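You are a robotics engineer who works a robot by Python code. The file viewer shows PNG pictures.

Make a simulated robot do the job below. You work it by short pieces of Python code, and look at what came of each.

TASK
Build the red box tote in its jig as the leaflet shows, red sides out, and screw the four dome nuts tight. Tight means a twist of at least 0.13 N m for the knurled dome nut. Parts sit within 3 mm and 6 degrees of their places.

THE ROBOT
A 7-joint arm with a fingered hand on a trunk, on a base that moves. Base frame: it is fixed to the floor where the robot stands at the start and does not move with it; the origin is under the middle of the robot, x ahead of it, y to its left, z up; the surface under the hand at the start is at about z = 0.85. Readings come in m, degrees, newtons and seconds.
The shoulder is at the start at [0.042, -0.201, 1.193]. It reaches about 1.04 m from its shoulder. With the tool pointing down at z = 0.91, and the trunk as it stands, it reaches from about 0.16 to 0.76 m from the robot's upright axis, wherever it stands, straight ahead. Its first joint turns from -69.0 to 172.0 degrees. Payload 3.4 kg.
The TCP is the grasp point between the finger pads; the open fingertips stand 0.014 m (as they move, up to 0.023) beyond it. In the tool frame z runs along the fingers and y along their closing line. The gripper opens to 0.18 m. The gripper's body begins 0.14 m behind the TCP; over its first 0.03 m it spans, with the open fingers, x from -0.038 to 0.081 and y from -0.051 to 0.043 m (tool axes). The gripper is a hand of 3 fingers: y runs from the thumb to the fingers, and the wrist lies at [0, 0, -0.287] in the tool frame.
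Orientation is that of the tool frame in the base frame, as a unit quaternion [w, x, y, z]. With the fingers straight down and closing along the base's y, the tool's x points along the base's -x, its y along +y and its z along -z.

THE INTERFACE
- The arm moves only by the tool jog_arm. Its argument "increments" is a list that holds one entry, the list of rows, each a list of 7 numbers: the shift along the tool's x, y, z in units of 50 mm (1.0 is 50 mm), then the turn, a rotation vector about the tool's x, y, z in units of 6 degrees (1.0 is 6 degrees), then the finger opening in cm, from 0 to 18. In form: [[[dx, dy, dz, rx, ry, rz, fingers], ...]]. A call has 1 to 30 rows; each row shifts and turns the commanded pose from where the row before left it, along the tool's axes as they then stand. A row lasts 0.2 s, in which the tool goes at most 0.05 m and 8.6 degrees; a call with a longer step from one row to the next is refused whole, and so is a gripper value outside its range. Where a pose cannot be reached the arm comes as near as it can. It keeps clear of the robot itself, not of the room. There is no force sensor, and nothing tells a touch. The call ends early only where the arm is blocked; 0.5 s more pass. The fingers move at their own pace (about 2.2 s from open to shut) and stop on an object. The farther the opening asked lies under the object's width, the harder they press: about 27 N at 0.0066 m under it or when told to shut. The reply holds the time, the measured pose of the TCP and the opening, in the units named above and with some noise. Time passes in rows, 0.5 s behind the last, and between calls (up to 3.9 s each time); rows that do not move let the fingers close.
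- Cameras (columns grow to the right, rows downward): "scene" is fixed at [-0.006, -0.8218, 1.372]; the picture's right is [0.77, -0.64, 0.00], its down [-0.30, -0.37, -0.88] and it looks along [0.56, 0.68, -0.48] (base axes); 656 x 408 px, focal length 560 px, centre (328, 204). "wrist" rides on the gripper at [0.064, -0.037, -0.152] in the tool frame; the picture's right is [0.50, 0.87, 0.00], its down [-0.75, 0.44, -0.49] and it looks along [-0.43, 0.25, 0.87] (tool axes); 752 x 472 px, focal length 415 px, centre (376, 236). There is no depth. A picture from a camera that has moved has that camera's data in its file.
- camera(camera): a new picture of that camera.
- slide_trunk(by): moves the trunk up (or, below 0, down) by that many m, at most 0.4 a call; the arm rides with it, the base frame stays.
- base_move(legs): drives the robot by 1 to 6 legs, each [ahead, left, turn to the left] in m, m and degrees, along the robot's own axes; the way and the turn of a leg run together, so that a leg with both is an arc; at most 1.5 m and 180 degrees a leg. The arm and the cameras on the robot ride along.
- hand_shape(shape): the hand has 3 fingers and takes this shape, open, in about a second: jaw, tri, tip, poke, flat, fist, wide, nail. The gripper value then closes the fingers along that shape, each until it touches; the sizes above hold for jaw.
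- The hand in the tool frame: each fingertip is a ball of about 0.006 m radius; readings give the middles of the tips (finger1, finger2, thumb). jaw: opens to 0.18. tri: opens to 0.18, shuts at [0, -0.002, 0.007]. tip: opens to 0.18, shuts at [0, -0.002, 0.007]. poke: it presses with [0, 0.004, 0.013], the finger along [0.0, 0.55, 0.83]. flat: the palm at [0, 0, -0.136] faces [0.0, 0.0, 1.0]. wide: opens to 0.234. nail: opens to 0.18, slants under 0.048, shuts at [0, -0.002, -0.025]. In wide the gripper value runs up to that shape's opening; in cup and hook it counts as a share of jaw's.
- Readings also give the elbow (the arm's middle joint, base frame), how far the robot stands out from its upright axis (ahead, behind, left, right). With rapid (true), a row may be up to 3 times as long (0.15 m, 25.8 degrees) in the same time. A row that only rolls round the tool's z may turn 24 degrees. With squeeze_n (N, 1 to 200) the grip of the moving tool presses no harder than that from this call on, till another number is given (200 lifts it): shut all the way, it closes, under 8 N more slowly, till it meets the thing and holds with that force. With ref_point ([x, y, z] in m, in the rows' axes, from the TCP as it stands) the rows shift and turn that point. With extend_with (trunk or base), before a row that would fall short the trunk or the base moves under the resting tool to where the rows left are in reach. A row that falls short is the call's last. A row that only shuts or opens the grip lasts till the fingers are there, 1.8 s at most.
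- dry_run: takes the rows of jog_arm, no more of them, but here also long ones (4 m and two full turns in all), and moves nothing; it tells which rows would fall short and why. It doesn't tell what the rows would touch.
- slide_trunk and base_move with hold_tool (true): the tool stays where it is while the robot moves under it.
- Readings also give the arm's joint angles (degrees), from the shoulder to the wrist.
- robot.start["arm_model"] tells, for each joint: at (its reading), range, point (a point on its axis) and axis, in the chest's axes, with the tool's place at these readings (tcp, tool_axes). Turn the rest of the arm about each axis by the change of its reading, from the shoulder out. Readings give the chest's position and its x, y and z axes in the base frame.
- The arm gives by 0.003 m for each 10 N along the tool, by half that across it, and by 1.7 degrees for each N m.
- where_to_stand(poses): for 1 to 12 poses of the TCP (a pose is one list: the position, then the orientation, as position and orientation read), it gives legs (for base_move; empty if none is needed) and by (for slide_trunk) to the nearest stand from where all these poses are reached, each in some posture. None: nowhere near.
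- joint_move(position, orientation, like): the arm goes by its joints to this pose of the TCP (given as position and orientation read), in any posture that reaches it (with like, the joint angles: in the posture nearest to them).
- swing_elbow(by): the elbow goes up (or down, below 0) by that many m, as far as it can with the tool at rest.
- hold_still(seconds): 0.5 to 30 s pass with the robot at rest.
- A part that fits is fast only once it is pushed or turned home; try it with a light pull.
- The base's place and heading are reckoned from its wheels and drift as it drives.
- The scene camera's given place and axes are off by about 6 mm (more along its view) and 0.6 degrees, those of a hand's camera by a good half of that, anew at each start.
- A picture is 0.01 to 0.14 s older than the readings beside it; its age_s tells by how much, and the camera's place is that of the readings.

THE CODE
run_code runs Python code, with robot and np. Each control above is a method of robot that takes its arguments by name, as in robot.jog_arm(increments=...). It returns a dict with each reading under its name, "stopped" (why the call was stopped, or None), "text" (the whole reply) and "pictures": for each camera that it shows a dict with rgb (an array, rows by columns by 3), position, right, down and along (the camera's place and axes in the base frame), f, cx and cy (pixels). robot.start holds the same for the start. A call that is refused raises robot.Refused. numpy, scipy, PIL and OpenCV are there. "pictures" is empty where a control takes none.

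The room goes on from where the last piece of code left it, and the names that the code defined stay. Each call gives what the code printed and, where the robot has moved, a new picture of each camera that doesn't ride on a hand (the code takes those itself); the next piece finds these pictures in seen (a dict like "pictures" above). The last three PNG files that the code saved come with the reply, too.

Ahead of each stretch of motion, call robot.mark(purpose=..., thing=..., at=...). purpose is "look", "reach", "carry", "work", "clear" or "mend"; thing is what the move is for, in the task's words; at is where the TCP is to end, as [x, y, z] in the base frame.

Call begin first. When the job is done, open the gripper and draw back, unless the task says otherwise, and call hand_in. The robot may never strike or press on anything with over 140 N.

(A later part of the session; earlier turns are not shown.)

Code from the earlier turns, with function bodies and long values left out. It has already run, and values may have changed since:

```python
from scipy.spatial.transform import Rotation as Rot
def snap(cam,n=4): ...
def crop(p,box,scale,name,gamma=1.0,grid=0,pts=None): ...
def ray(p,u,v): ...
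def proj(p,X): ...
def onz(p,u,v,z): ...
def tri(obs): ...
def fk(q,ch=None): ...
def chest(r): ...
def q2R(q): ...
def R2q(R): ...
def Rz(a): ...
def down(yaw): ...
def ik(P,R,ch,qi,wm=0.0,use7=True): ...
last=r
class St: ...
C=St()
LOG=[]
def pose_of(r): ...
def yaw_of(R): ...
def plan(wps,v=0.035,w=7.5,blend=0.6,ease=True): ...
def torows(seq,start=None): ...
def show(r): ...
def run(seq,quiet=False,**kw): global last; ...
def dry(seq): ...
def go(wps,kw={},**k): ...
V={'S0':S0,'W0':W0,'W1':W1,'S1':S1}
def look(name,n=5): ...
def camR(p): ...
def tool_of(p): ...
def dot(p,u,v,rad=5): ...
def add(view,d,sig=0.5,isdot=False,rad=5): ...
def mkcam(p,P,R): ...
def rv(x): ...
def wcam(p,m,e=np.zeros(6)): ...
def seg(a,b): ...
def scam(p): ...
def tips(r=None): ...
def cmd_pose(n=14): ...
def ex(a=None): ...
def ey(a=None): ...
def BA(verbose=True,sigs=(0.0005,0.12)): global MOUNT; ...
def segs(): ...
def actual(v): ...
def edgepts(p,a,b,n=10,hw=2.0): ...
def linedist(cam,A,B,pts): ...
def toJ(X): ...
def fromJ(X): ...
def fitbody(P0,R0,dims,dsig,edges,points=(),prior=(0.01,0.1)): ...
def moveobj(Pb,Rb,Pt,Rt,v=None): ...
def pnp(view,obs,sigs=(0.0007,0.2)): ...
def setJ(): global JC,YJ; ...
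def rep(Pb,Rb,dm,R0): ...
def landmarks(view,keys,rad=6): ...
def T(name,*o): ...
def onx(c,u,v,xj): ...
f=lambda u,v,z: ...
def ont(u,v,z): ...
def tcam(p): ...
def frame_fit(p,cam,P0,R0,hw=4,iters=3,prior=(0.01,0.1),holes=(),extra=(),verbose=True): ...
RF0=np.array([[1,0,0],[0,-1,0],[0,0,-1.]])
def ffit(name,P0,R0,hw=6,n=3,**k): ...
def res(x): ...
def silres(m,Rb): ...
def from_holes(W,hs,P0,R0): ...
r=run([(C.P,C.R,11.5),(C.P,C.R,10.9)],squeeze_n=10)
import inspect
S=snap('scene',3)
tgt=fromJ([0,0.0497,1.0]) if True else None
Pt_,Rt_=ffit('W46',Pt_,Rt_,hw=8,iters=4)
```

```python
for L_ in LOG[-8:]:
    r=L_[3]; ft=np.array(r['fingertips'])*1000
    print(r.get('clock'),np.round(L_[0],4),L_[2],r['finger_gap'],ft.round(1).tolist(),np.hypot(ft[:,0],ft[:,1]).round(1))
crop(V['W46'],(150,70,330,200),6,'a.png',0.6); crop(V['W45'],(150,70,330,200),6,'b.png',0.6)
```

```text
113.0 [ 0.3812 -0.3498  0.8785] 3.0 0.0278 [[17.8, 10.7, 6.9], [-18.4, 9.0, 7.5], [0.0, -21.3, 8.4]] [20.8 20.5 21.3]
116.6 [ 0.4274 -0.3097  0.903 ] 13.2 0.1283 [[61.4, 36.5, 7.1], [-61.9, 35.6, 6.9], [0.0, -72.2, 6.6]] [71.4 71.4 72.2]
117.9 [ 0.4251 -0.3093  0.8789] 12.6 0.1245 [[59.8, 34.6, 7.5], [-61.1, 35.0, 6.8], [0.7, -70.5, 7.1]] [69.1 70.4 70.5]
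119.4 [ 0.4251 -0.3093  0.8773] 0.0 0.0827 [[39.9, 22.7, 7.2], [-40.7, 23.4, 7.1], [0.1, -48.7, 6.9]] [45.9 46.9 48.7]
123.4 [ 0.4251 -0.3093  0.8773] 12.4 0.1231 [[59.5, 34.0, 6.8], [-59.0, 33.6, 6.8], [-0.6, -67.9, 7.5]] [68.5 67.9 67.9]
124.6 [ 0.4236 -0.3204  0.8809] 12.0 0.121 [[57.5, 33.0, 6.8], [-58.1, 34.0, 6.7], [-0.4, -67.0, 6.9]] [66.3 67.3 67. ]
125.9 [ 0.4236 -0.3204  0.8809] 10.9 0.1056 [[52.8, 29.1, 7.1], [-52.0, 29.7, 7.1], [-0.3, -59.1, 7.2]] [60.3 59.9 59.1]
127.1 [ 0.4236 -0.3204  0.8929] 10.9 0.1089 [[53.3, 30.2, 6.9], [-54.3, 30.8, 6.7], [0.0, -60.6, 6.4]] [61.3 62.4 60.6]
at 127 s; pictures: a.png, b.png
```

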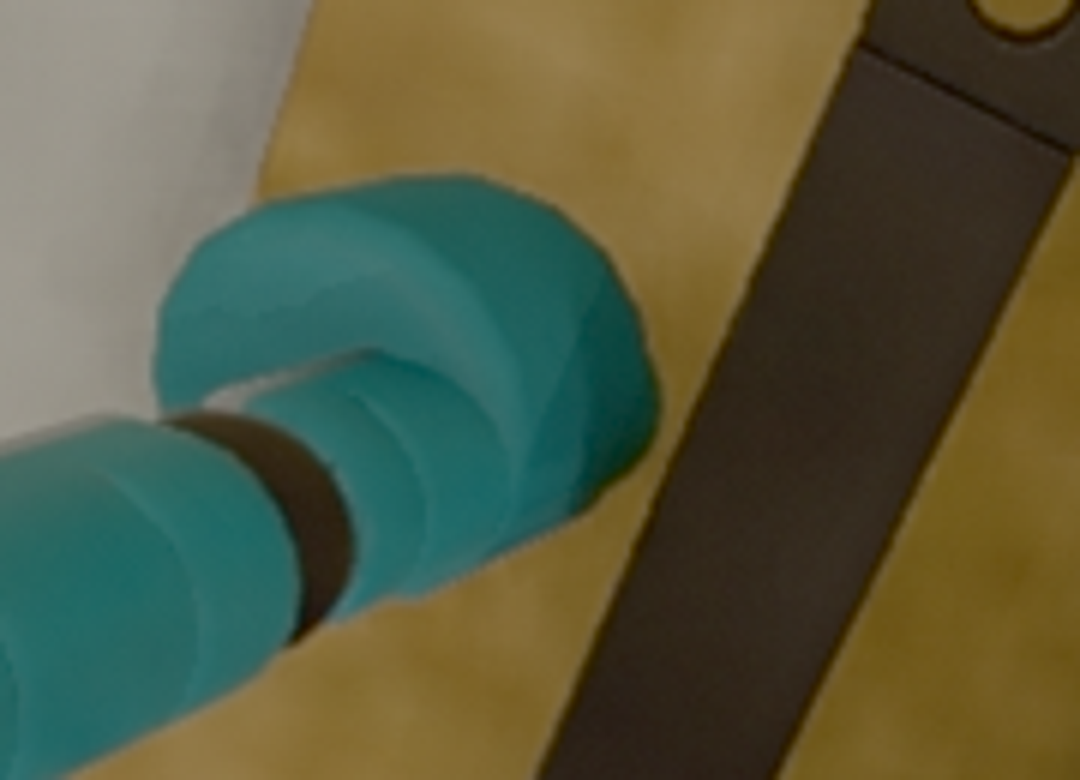

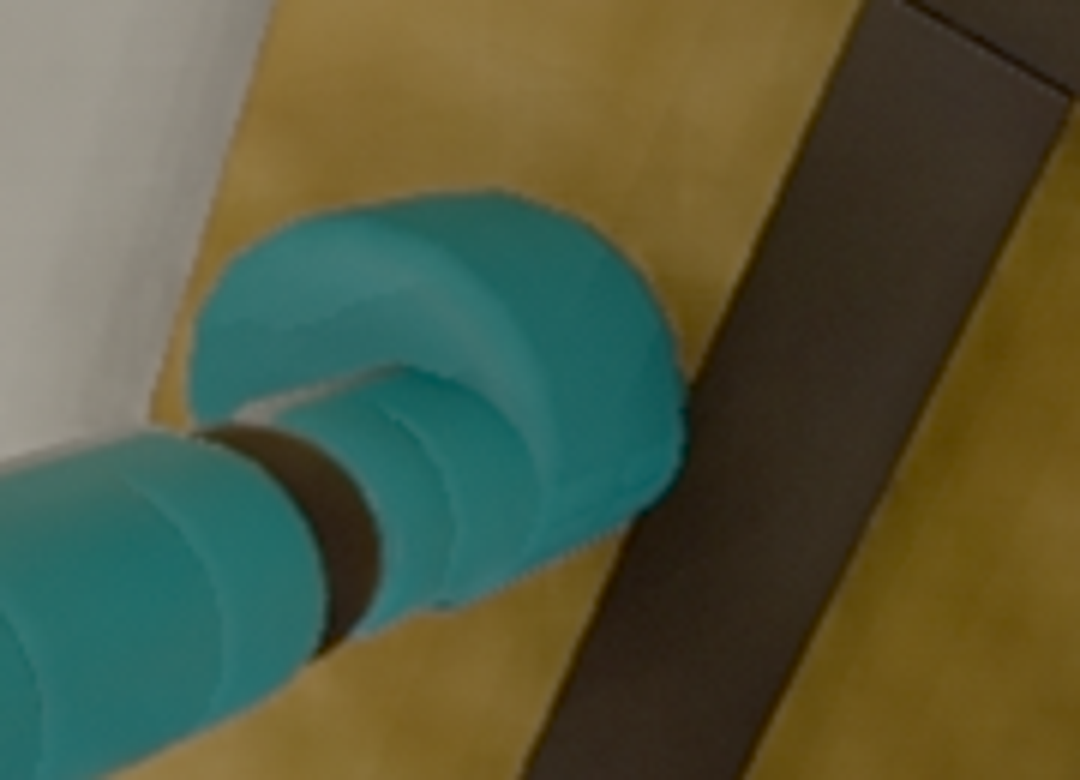

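```python
print(list(V.keys())[-10:])
for nm in ['W41','W42','W43','W44','W45']:
    if nm not in V: continue
    W=V[nm]; 
    try:
        P0=np.array([0,0.048,0.0059]); 
        P,R,Us=frame_fit(W,tcam(W),P0,RF0,hw=10,iters=5,verbose=True)
        print(nm,W['read'].get('clock'),W['cmd'][0],W['read']['finger_gap'],P*1000,np.degrees(Rot.from_matrix(R@RF0.T).as_rotvec()))
    except Exception as e: print(nm,e)
# supports in W45 (pixel/2)
W=V['W45']; c=tcam(W)
def tz(c,uv,z):
    d=ray(c,*uv) if False else (c['along']+c['right']*(uv[0]-c['cx'])/c['f']+c['down']*(uv[1]-c['cy'])/c['f']); t=(z-c['position'][2])/d[2]; return c['position']+t*d
for uv in [(861,66),(909,97),(592,568),(632,584),(933,708),(955,718),(1128,443),(1185,478),(1215,420),(1250,415)]:
    print(uv,(tz(c,(uv[0]/2,uv[1]/2),0.0089)*1000).round(1))
crop(V['W43'],(0,0,752,472),2,'a.png',0.6)
```

```text
['W38', 'W39', 'W40', 'W41', 'S41', 'W42', 'W43', 'W44', 'W45', 'W46']
n 106 mad 0.06315413146962963 grow 0.11804455288449704 pts []
W41 119.4 [ 0.4251 -0.3093  0.8773] 0.0827 [  3.536   53.2184 -15.4705] [ 7.4589 12.5766  2.0256]
n 95 mad 0.0627088512301508 grow 0.09391668670134388 pts []
W42 123.4 [ 0.4251 -0.3093  0.8773] 0.1231 [-0.4543 48.8831  2.5259] [0.1206 0.0792 1.4571]
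n 149 mad 0.05971558867800486 grow 0.10735387115610256 pts []
W43 124.6 [ 0.4236 -0.3204  0.8809] 0.121 [-0.368  47.2546  6.0972] [ 0.1195 -0.1689  0.1129]
n 133 mad 0.05358872939061911 grow 0.10735693536773806 pts []
W44 125.9 [ 0.4236 -0.3204  0.8809] 0.1056 [-0.046  49.6566  5.9284] [ 0.2082 -0.2975 -0.0208]
n 133 mad 0.053526096081937154 grow 0.10690062297818893 pts []
W45 125.9 [ 0.4236 -0.3204  0.8809] 0.1056 [-0.0448 49.6578  5.9226] [ 0.2105 -0.2941 -0.0187]
(861, 66) [ 67.2 -16.9   8.9]
(909, 97) [67.2 -6.6  8.9]
(592, 568) [-56.5 -13.1   8.9]
(632, 584) [-56.1  -2.6   8.9]
(933, 708) [-53.4  85.8   8.9]
(955, 718) [-53.4  93.1   8.9]
(1128, 443) [33.6 75.9  8.9]
(1185, 478) [33.2 93.3  8.9]
(1215, 420) [47.3 88.5  8.9]
(1250, 415) [52.  94.2  8.9]
at 127 s; pictures: a.png
```

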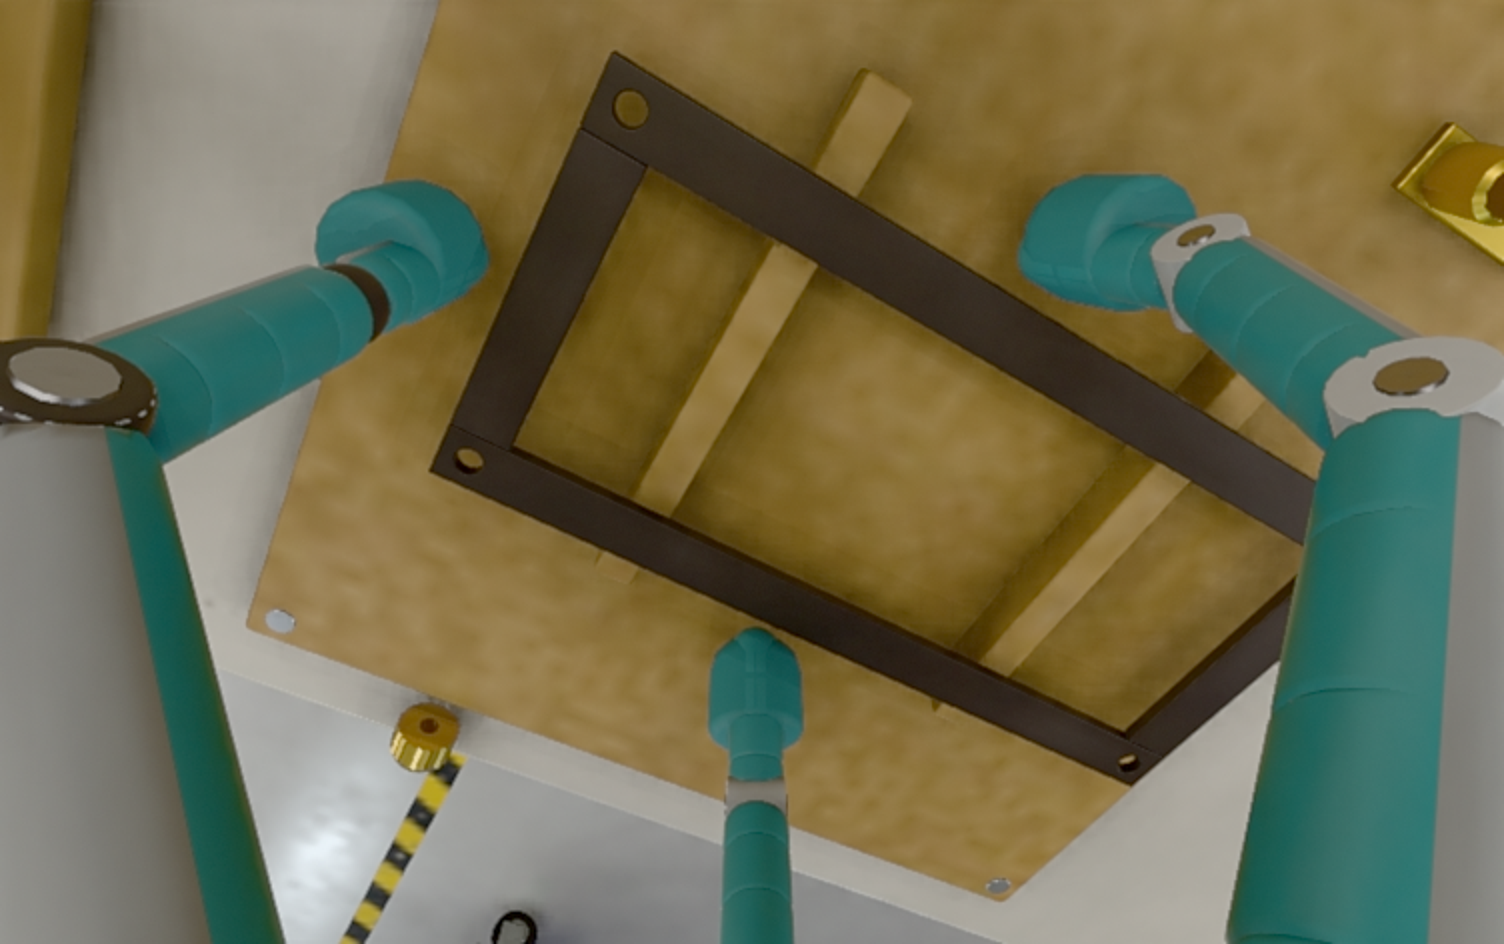

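```python
Pd=C.P-[0,0,0.0122]
robot.mark(purpose='mend',thing='top frame',at=Pd.tolist())
go([(Pd,None,None,0.004)],blend=0.4)
Pt_,Rt_=ffit('W47',np.array([0,0.050,0.0059]),RF0,hw=8,iters=4)
print(last['fingertips'])
```

```text
t 128.2 P [ 0.4251 -0.3215  0.8799] err mm [ 1.5 -1.1 -0.8] rot err [-0.14 -0.22  0.08] yaw 168.6 gap 0.1083 q [63.0, 85.2, -82.1, 94.9, -94.6, 70.6, -68.5] stopped None
n 135 mad 0.059142548180698196 grow 0.1010127553053976 pts []
frame in tool [-0.166  50.2847  5.7955] [ 0.1876 -0.067   0.2815]
[[0.0532, 0.0311, 0.0077], [-0.0528, 0.03, 0.007], [0.0, -0.0606, 0.0064]]
at 128 s; pictures: scene, a.png
```

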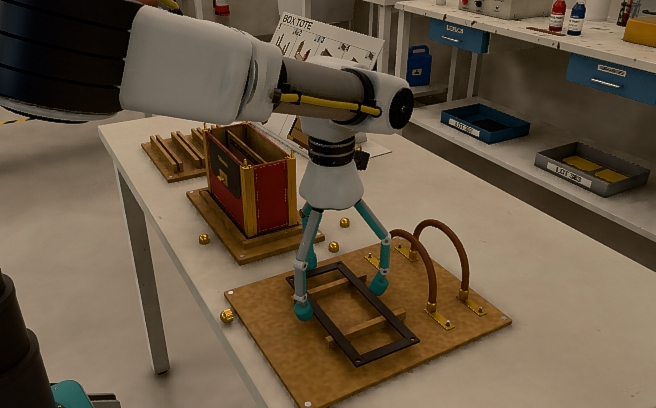

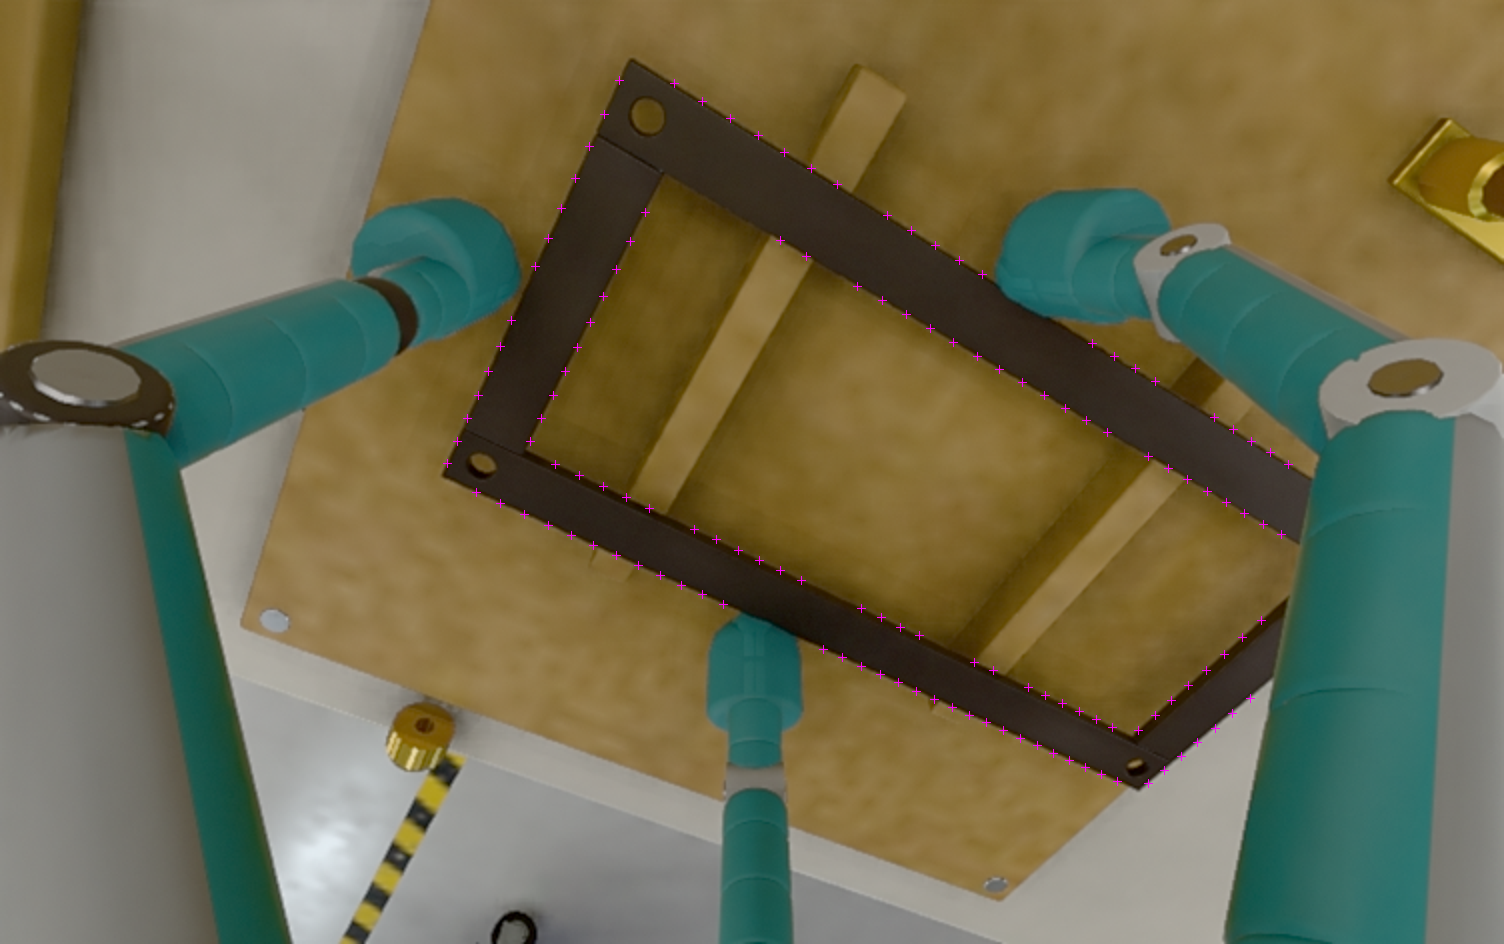

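```python
run([(C.P,C.R,10.3),(C.P,C.R,10.3)],squeeze_n=14)
Pt_,Rt_=ffit('W48',np.array([0,0.050,0.0059]),RF0,hw=8,iters=4)
print(last['fingertips'])
```

```text
t 129.4 P [ 0.4254 -0.3215  0.8799] err mm [ 1.8 -1.1 -0.8] rot err [-0.14 -0.22  0.08] yaw 168.6 gap 0.1024 q [63.0, 85.2, -82.1, 94.8, -94.6, 70.5, -68.5] stopped None
n 96 mad 0.054750182555272135 grow 0.08265210704184973 pts []
frame in tool [-0.4549 49.4917  5.3334] [ 0.2149 -0.1179  0.7365]
[[0.053, 0.0295, 0.0073], [-0.0527, 0.029, 0.0075], [-0.0004, -0.0556, 0.0066]]
at 129 s; pictures: scene, a.png
```

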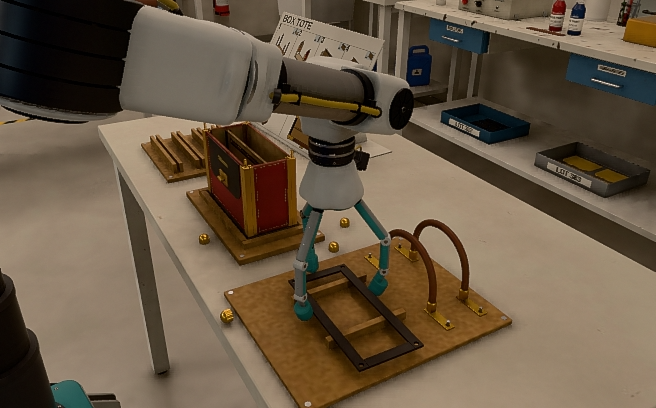

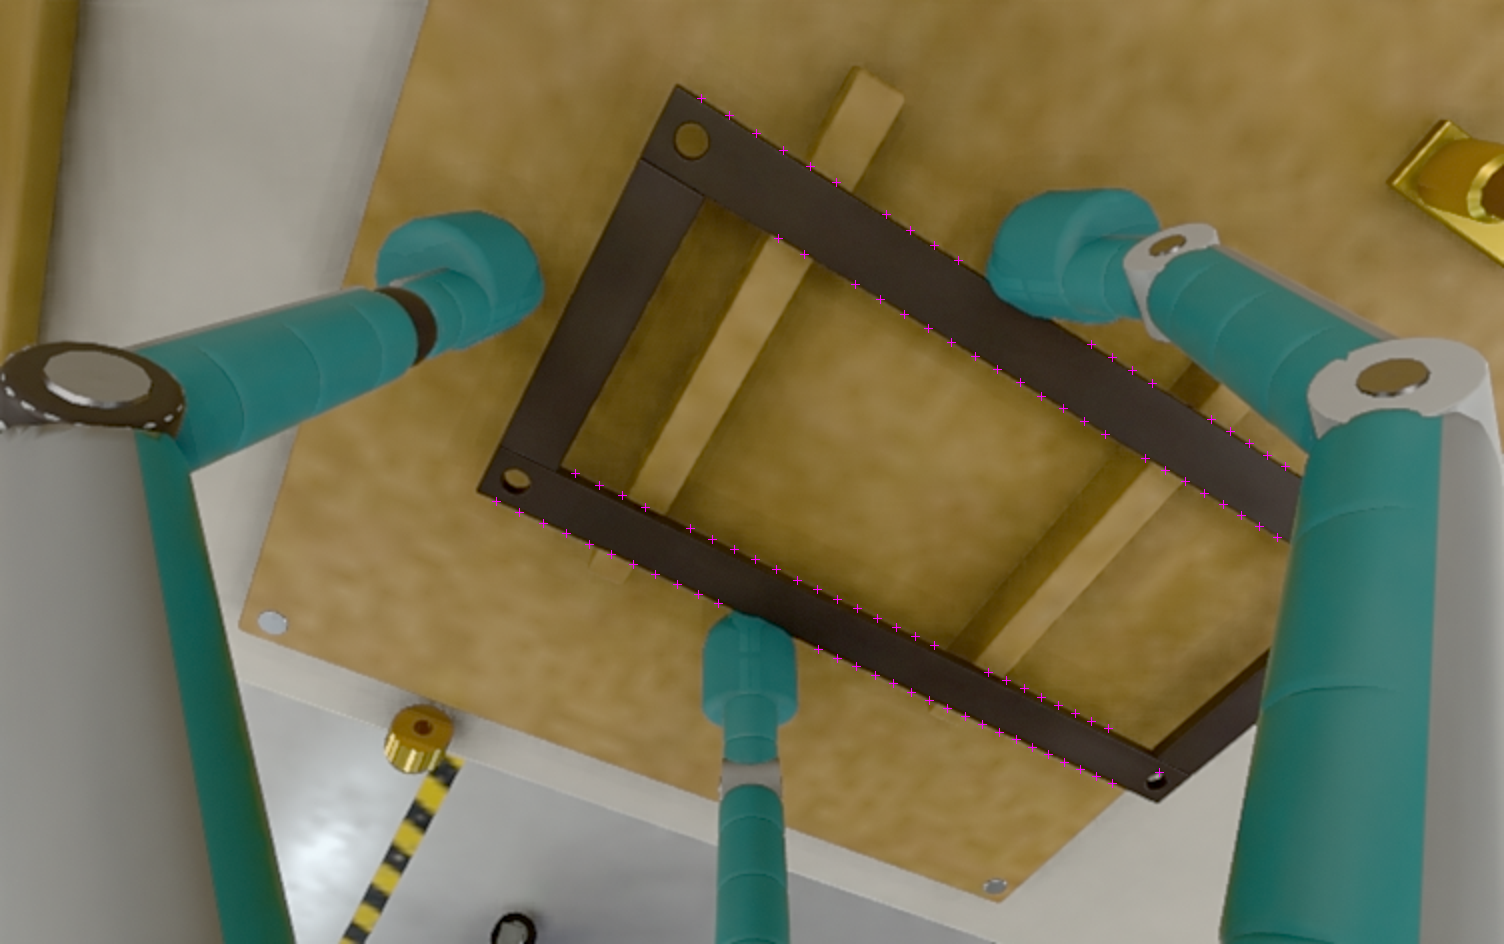

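```python
W=V['W48']
P,R,Us=frame_fit(W,tcam(W),np.array([0,0.061,0.0057]),RF0,hw=8,iters=5)
print(P*1000,np.degrees(Rot.from_matrix(R@RF0.T).as_rotvec()))
crop(W,(0,0,752,472),2,'a.png',0.6,0,Us)
Pa,Ra=tool_of(W); print(Pa,C.P)
Pf=Pa+Ra@P; Rf=Ra@R; print('frame J',toJ(Pf)*1000,'yaw',np.degrees(np.arctan2(Rf[1,0],Rf[0,0])),Rf)
for y in(-0.012,0.088): print('support',toJ(Pa+Ra@[0,y,0.009])*1000)
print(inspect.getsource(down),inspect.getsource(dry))
```

```text
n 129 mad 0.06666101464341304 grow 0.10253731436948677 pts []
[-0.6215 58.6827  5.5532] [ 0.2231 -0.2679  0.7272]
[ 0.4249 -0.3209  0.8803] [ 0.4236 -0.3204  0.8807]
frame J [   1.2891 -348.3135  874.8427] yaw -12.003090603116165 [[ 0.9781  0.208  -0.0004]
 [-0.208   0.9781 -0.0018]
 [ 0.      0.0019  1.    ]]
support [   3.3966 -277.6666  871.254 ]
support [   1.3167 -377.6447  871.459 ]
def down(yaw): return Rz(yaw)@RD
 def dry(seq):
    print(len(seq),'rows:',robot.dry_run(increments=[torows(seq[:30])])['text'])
at 129 s; pictures: a.png
```

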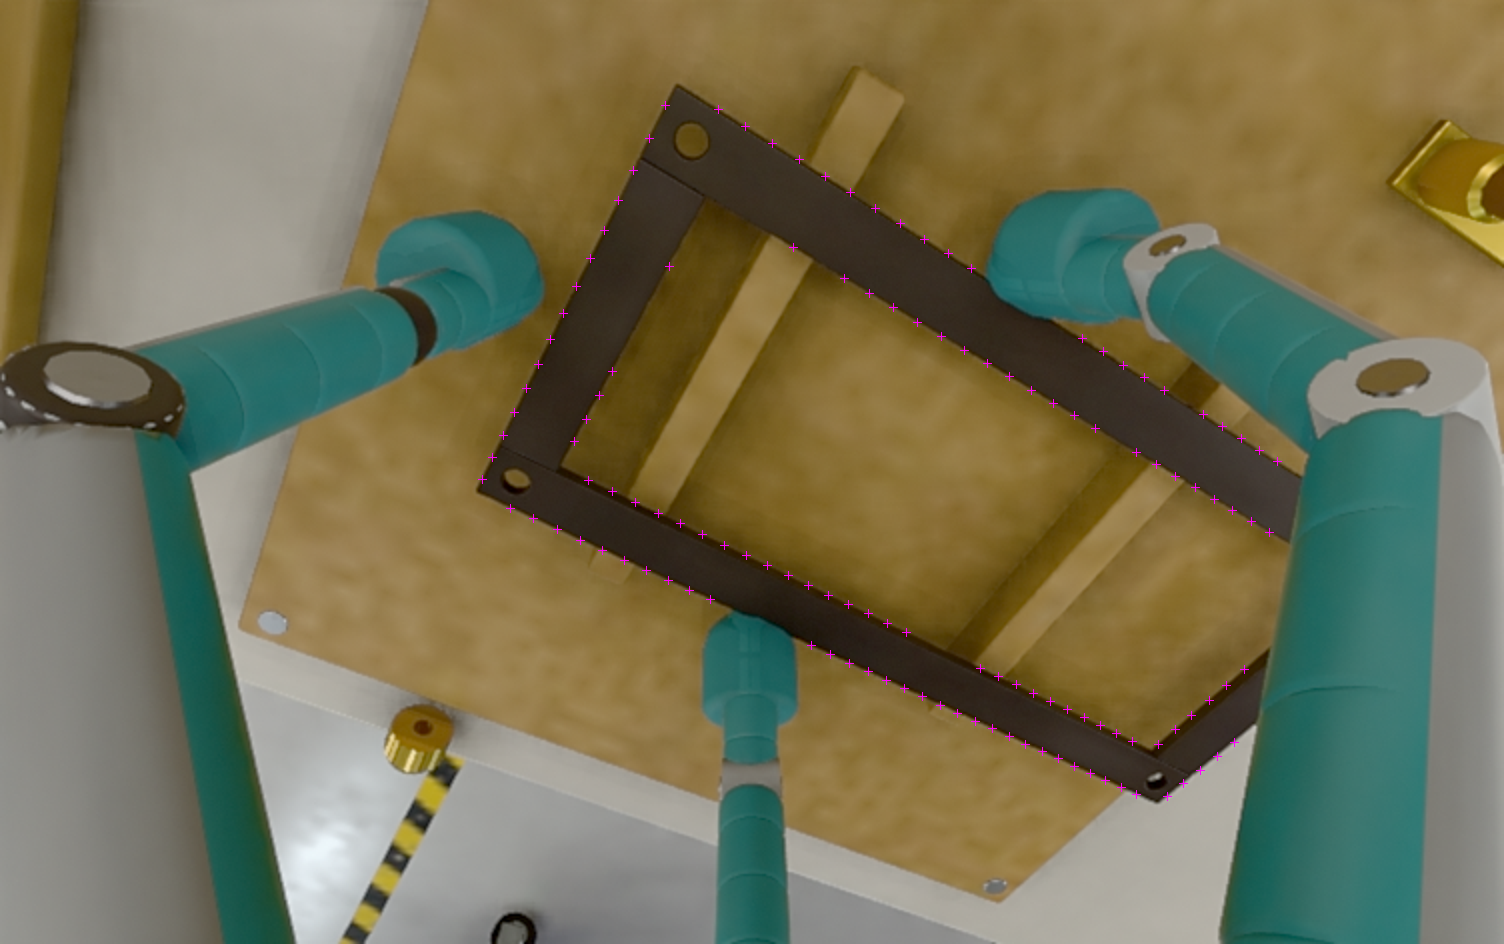

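```python
Rfr=Rz(-12.0)
Pg=Pf+Rfr@[-0.018,-0.0125,0]; Pg[2]=0.8807; Pg+=[-0.0013,0.0005,0]
robot.mark(purpose='mend',thing='top frame',at=Pg.tolist())
Rg=down(78.0)
P0=C.P.copy()
seq=[(C.P,C.R,12.0)]
run(seq,quiet=True,squeeze_n=12)
wps=[(P0+[0,0,0.026],None,12.6,0.015),(np.r_[Pg[:2],0.9067],Rg,14.8),(Pg+[0,0,0.016],None,None,0.01)]
seq=plan(wps,w=8,blend=0.5); dry(seq); run(seq)
RF1=RF0@Rz(-90) if False else None
W=look('W49',3); Pa,Ra=tool_of(W)
P0_=Ra.T@(Pf-Pa); R0_=Ra.T@Rf
P,R,Us=frame_fit(W,tcam(W),P0_,R0_,hw=8,iters=4)
RF1=np.round(R0_); print(RF1)
print(P*1000,np.degrees(Rot.from_matrix(R@RF1.T).as_rotvec()))
crop(W,(0,0,752,472),2,'a.png',0.6,0,Us); print(last['fingertips'])
```

```text
15 rows: every row is in reach
fingertips at the last pose, as now bent (base frame): [[0.348, -0.437, 0.89], [0.372, -0.323, 0.89], [0.458, -0.401, 0.89]]
t 133.6 P [ 0.3937 -0.3887  0.8987] err mm [ 2.3 -2.4  2. ] rot err [ 0.07 -0.09  0.07] yaw 78.1 gap 0.1481 q [58.7, 92.3, -78.7, 91.7, -89.6, 69.3, 11.2] stopped None
n 116 mad 0.07670342060568898 grow 0.0953008914070565 pts []
[[ 0. -1.  0.]
 [-1. -0. -0.]
 [ 0. -0. -1.]]
[-10.7387 -19.1615  22.6989] [ 0.0833  0.2807 -0.3845]
[[0.0692, 0.0403, 0.0084], [-0.069, 0.0396, 0.0086], [-0.0005, -0.0798, 0.0071]]
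at 134 s; pictures: scene, a.png
```

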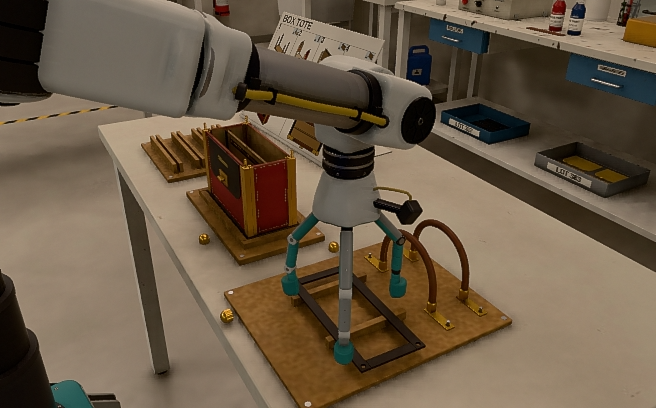

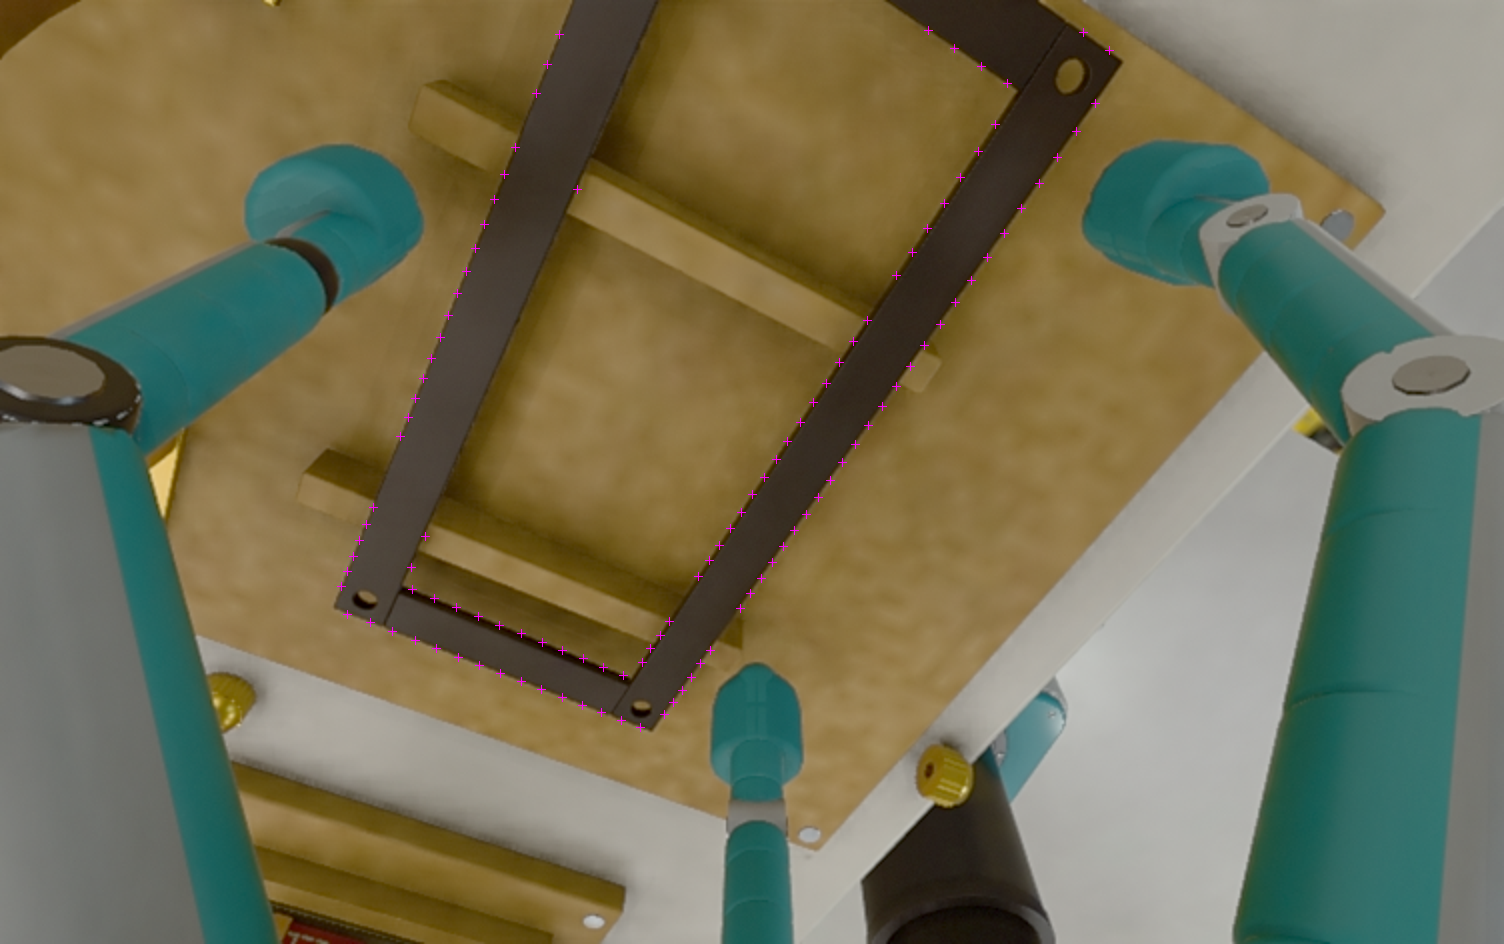

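```python
c=tcam(W)
for uv in [(425,83),(408,130),(940,365),(925,393),(742,652),(728,672),(302,473),(298,501)]:
    print(uv,(tz(c,(uv[0]/2,uv[1]/2),0.0257)*1000).round(1))
d=C.R@np.array([0.0015,-0.0011,0.0170])
go([(C.P+d,C.R@Rz(-0.3),14.4,0.007)],blend=0.4)
RF0_old=RF0; RF0=RF1
Pt_,Rt_=ffit('W50',np.array([-0.0122,-0.018,0.0057]),RF1,hw=8,iters=4); print(last['fingertips'])
```

```text
(425, 83) [ 22.2 -87.7  25.7]
(408, 130) [ 12.1 -87.9  25.7]
(940, 365) [24.1 35.7 25.7]
(925, 393) [16.6 36.8 25.7]
(742, 652) [-74.9  38.6  25.7]
(728, 672) [-83.5  38.8  25.7]
(302, 473) [-78.4 -85.5  25.7]
(298, 501) [-87.1 -84.2  25.7]
t 134.8 P [ 0.3933 -0.3892  0.8797] err mm [ 1.2 -1.2  0. ] rot err [ 0.06 -0.25 -0.16] yaw 78.1 gap 0.1429 q [57.4, 91.2, -79.7, 90.3, -89.7, 67.0, 10.8] stopped None
n 113 mad 0.08878439588019219 grow 0.10885352213169426 pts []
frame in tool [-12.1382 -18.0522   4.4992] [ 0.0613  0.244  -0.3486]
[[0.0686, 0.0391, 0.0078], [-0.0678, 0.0391, 0.0072], [-0.0003, -0.0796, 0.0069]]
at 135 s; pictures: scene, a.png
```

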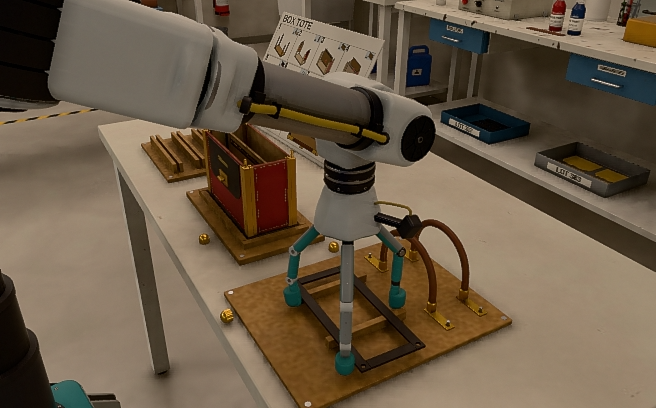

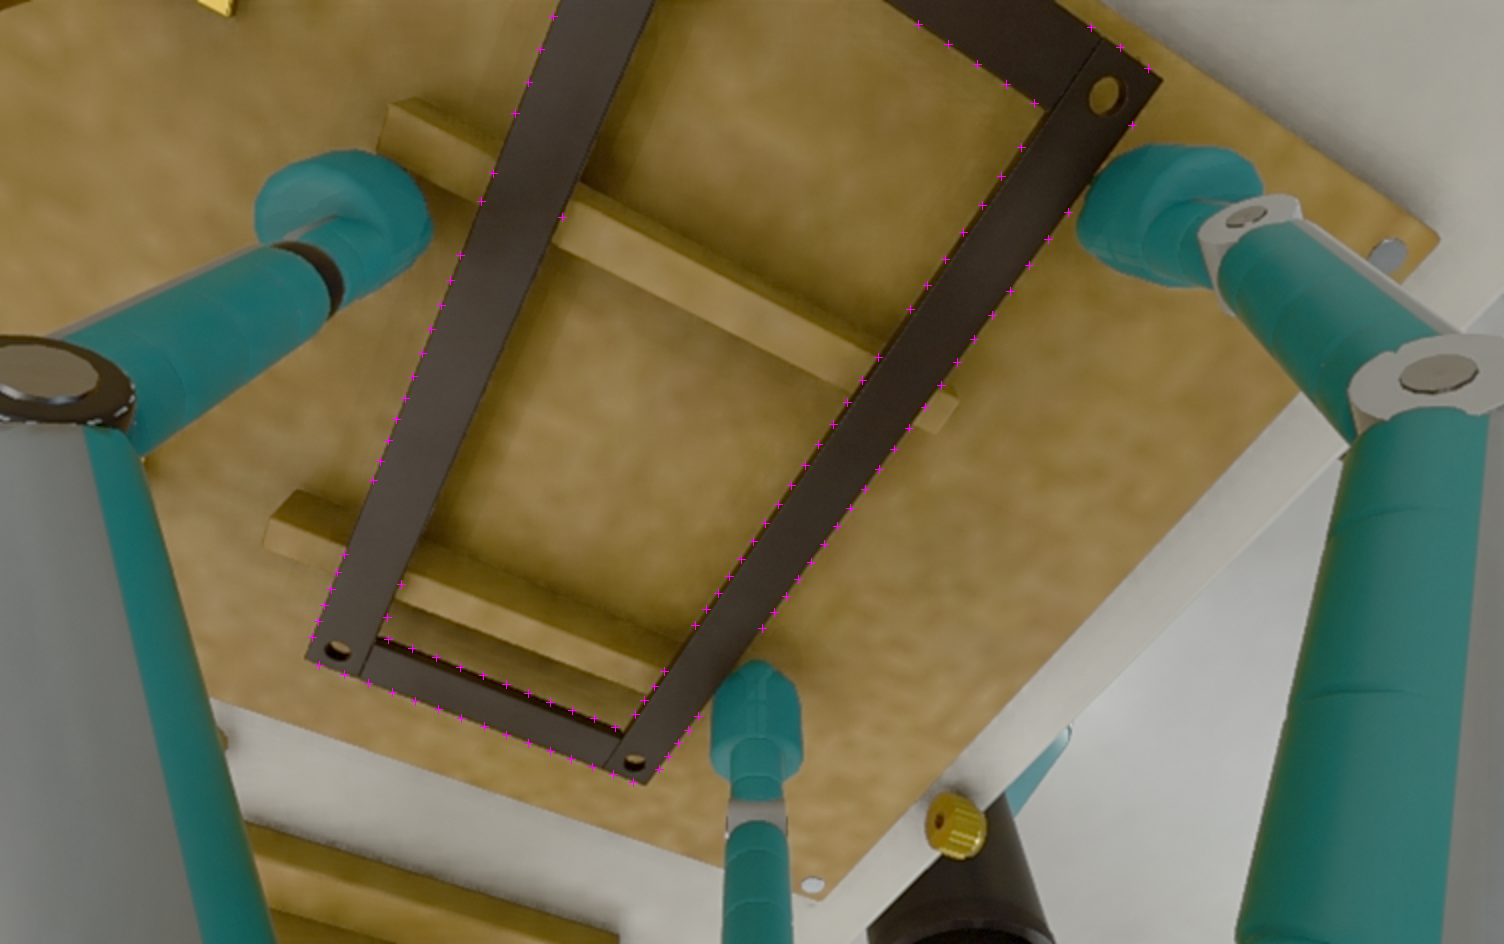

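```python
P1=C.P+[0,0,0.0013]
run([(P1,C.R,14.4),(P1,C.R,13.7),(P1,C.R,12.7),(P1,C.R,12.7)],squeeze_n=12)
Pt_,Rt_=ffit('W51',np.array([-0.0122,-0.018,0.0057]),RF1,hw=8,iters=4); print(last['fingertips'])
```

```text
t 136.9 P [ 0.3935 -0.3891  0.8802] err mm [ 1.4 -1.1 -0.8] rot err [ 0.06 -0.25 -0.16] yaw 78.1 gap 0.1289 q [57.4, 91.2, -79.6, 90.3, -89.7, 67.0, 10.8] stopped None
n 103 mad 0.09294197616852977 grow 0.10892542521288448 pts []
frame in tool [-11.8605 -19.6923   4.9086] [-0.0116  0.1929 -0.0879]
[[0.0583, 0.0335, 0.0083], [-0.0583, 0.0344, 0.0076], [-0.0001, -0.0716, 0.0066]]
at 137 s; pictures: scene, a.png
```

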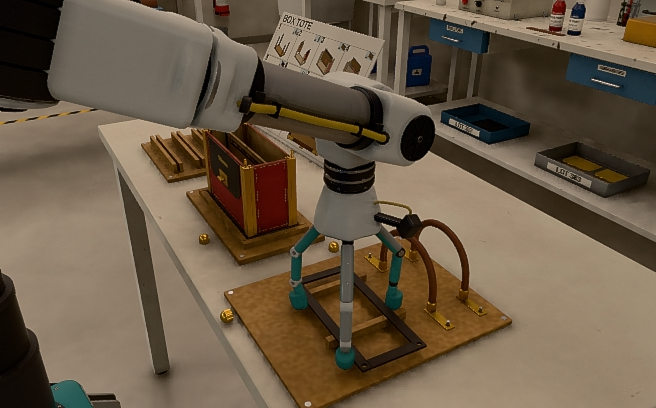

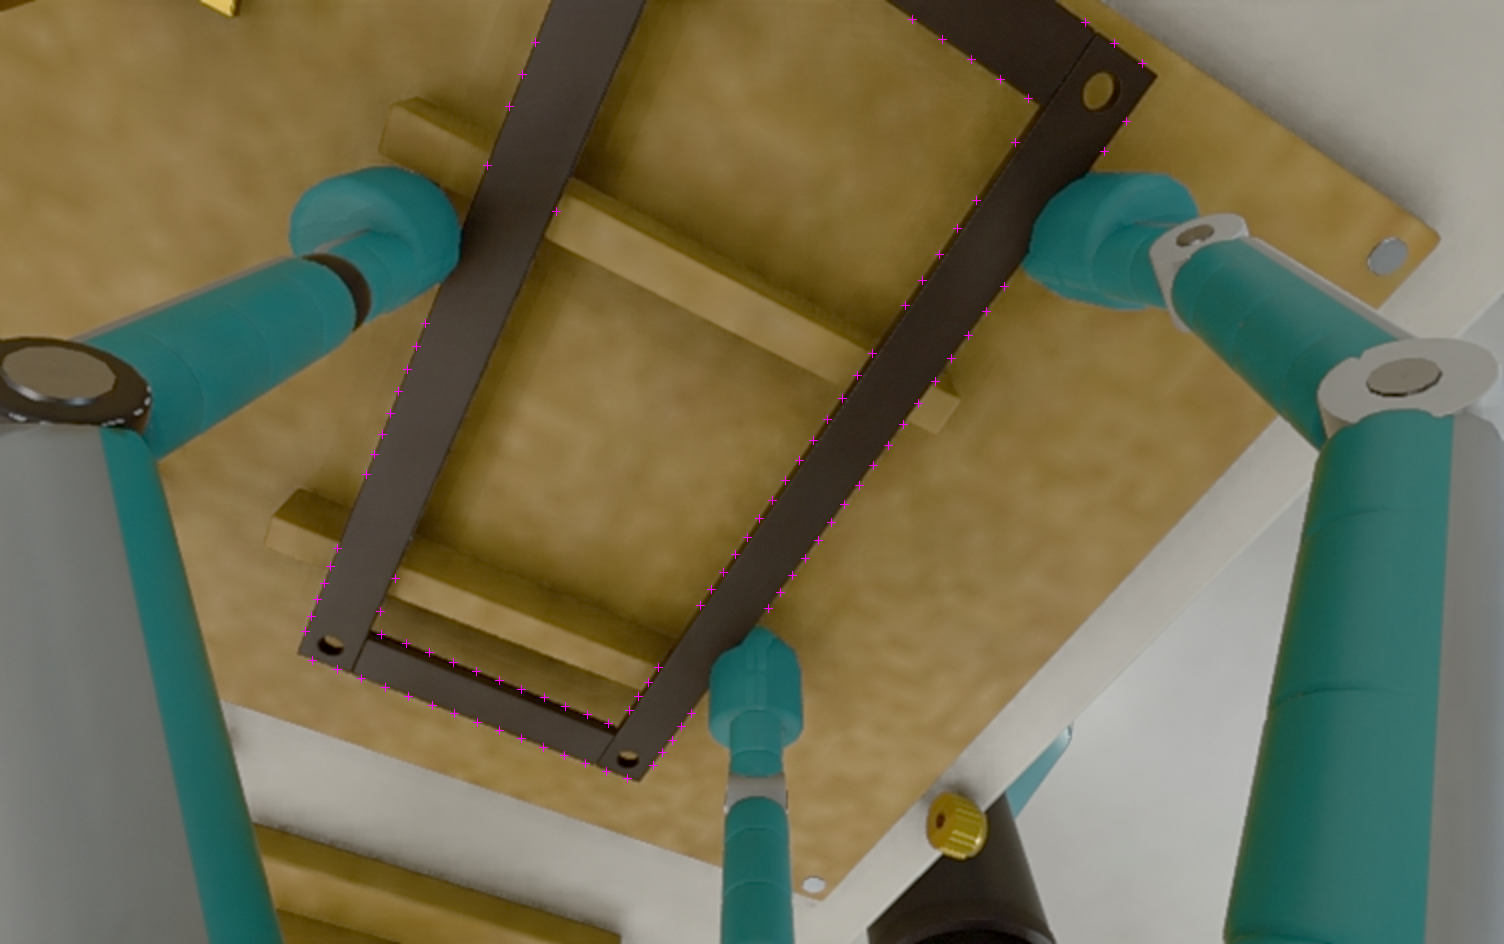

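```python
tgt=fromJ([-0.0197,-0.012,1.005])
robot.mark(purpose='carry',thing='top frame',at=tgt.tolist())
go([(C.P+[0,0,0.015],None,None,0.005)],blend=0.4)
Pt_,Rt_=ffit('W52',Pt_,Rt_,hw=8,iters=4); print(last['fingertips'])
```

```text
t 138.3 P [ 0.3939 -0.3888  0.8949] err mm [ 1.8 -0.8 -1.1] rot err [ 0.06 -0.25 -0.16] yaw 78.1 gap 0.1211 q [58.1, 91.9, -78.4, 91.3, -89.7, 69.0, 11.0] stopped None
n 123 mad 0.0847156231140226 grow 0.09688977908508671 pts []
frame in tool [-11.7811 -19.7482   5.634 ] [ 0.789   1.4273 -0.2087]
[[0.0516, 0.0324, 0.0078], [-0.0528, 0.0328, 0.0073], [-0.0001, -0.0716, 0.0066]]
at 138 s; pictures: scene, a.png
```

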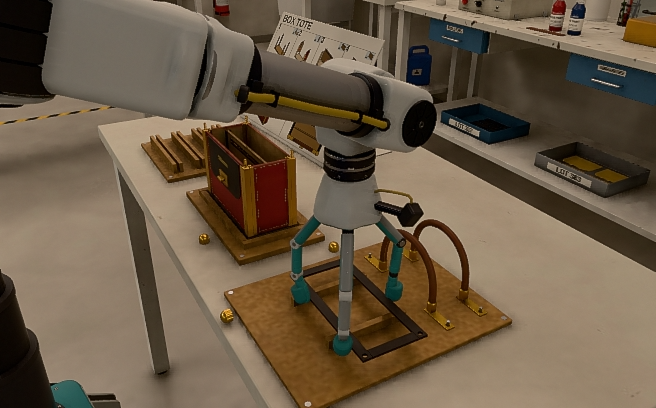

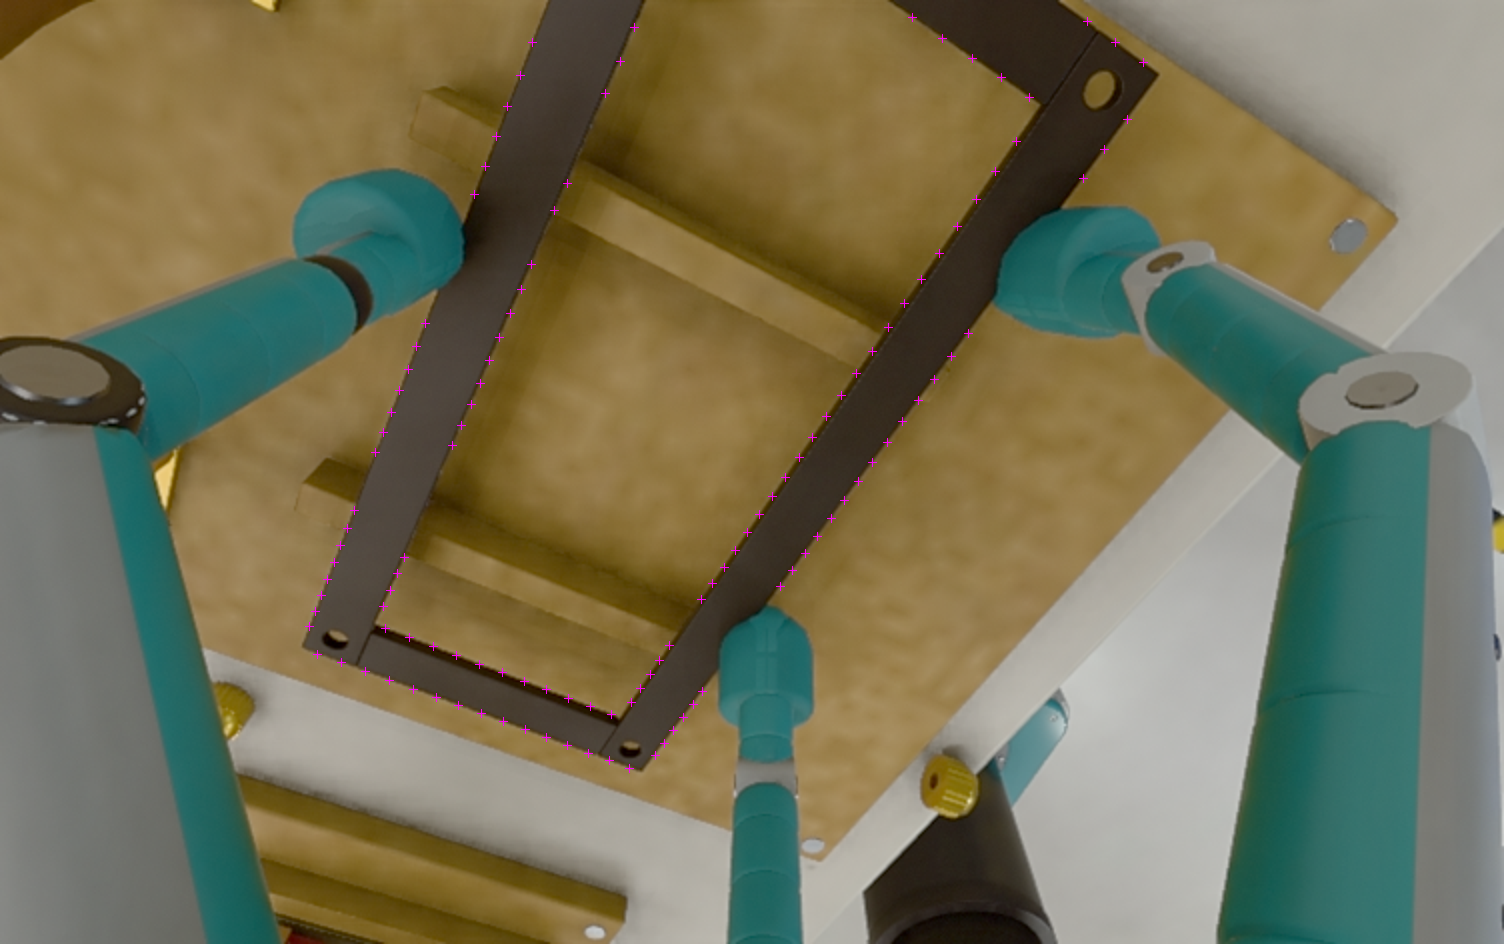

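```python
last=robot.hold_still(seconds=1.5); print(last['clock'],last['finger_gap'],last['fingertips'])
Pt_,Rt_=ffit('W53',Pt_,Rt_,hw=8,iters=4)
```

```text
139.8 0.1261 [[0.0597, 0.0354, 0.0066], [-0.0599, 0.0348, 0.0065], [-0.0008, -0.0699, 0.0077]]
n 109 mad 0.07308114074091836 grow 0.09994433138812188 pts []
frame in tool [-11.1814 -16.2824  19.5694] [ 0.0395  0.214  -5.2984]
at 140 s; pictures: scene, a.png
```

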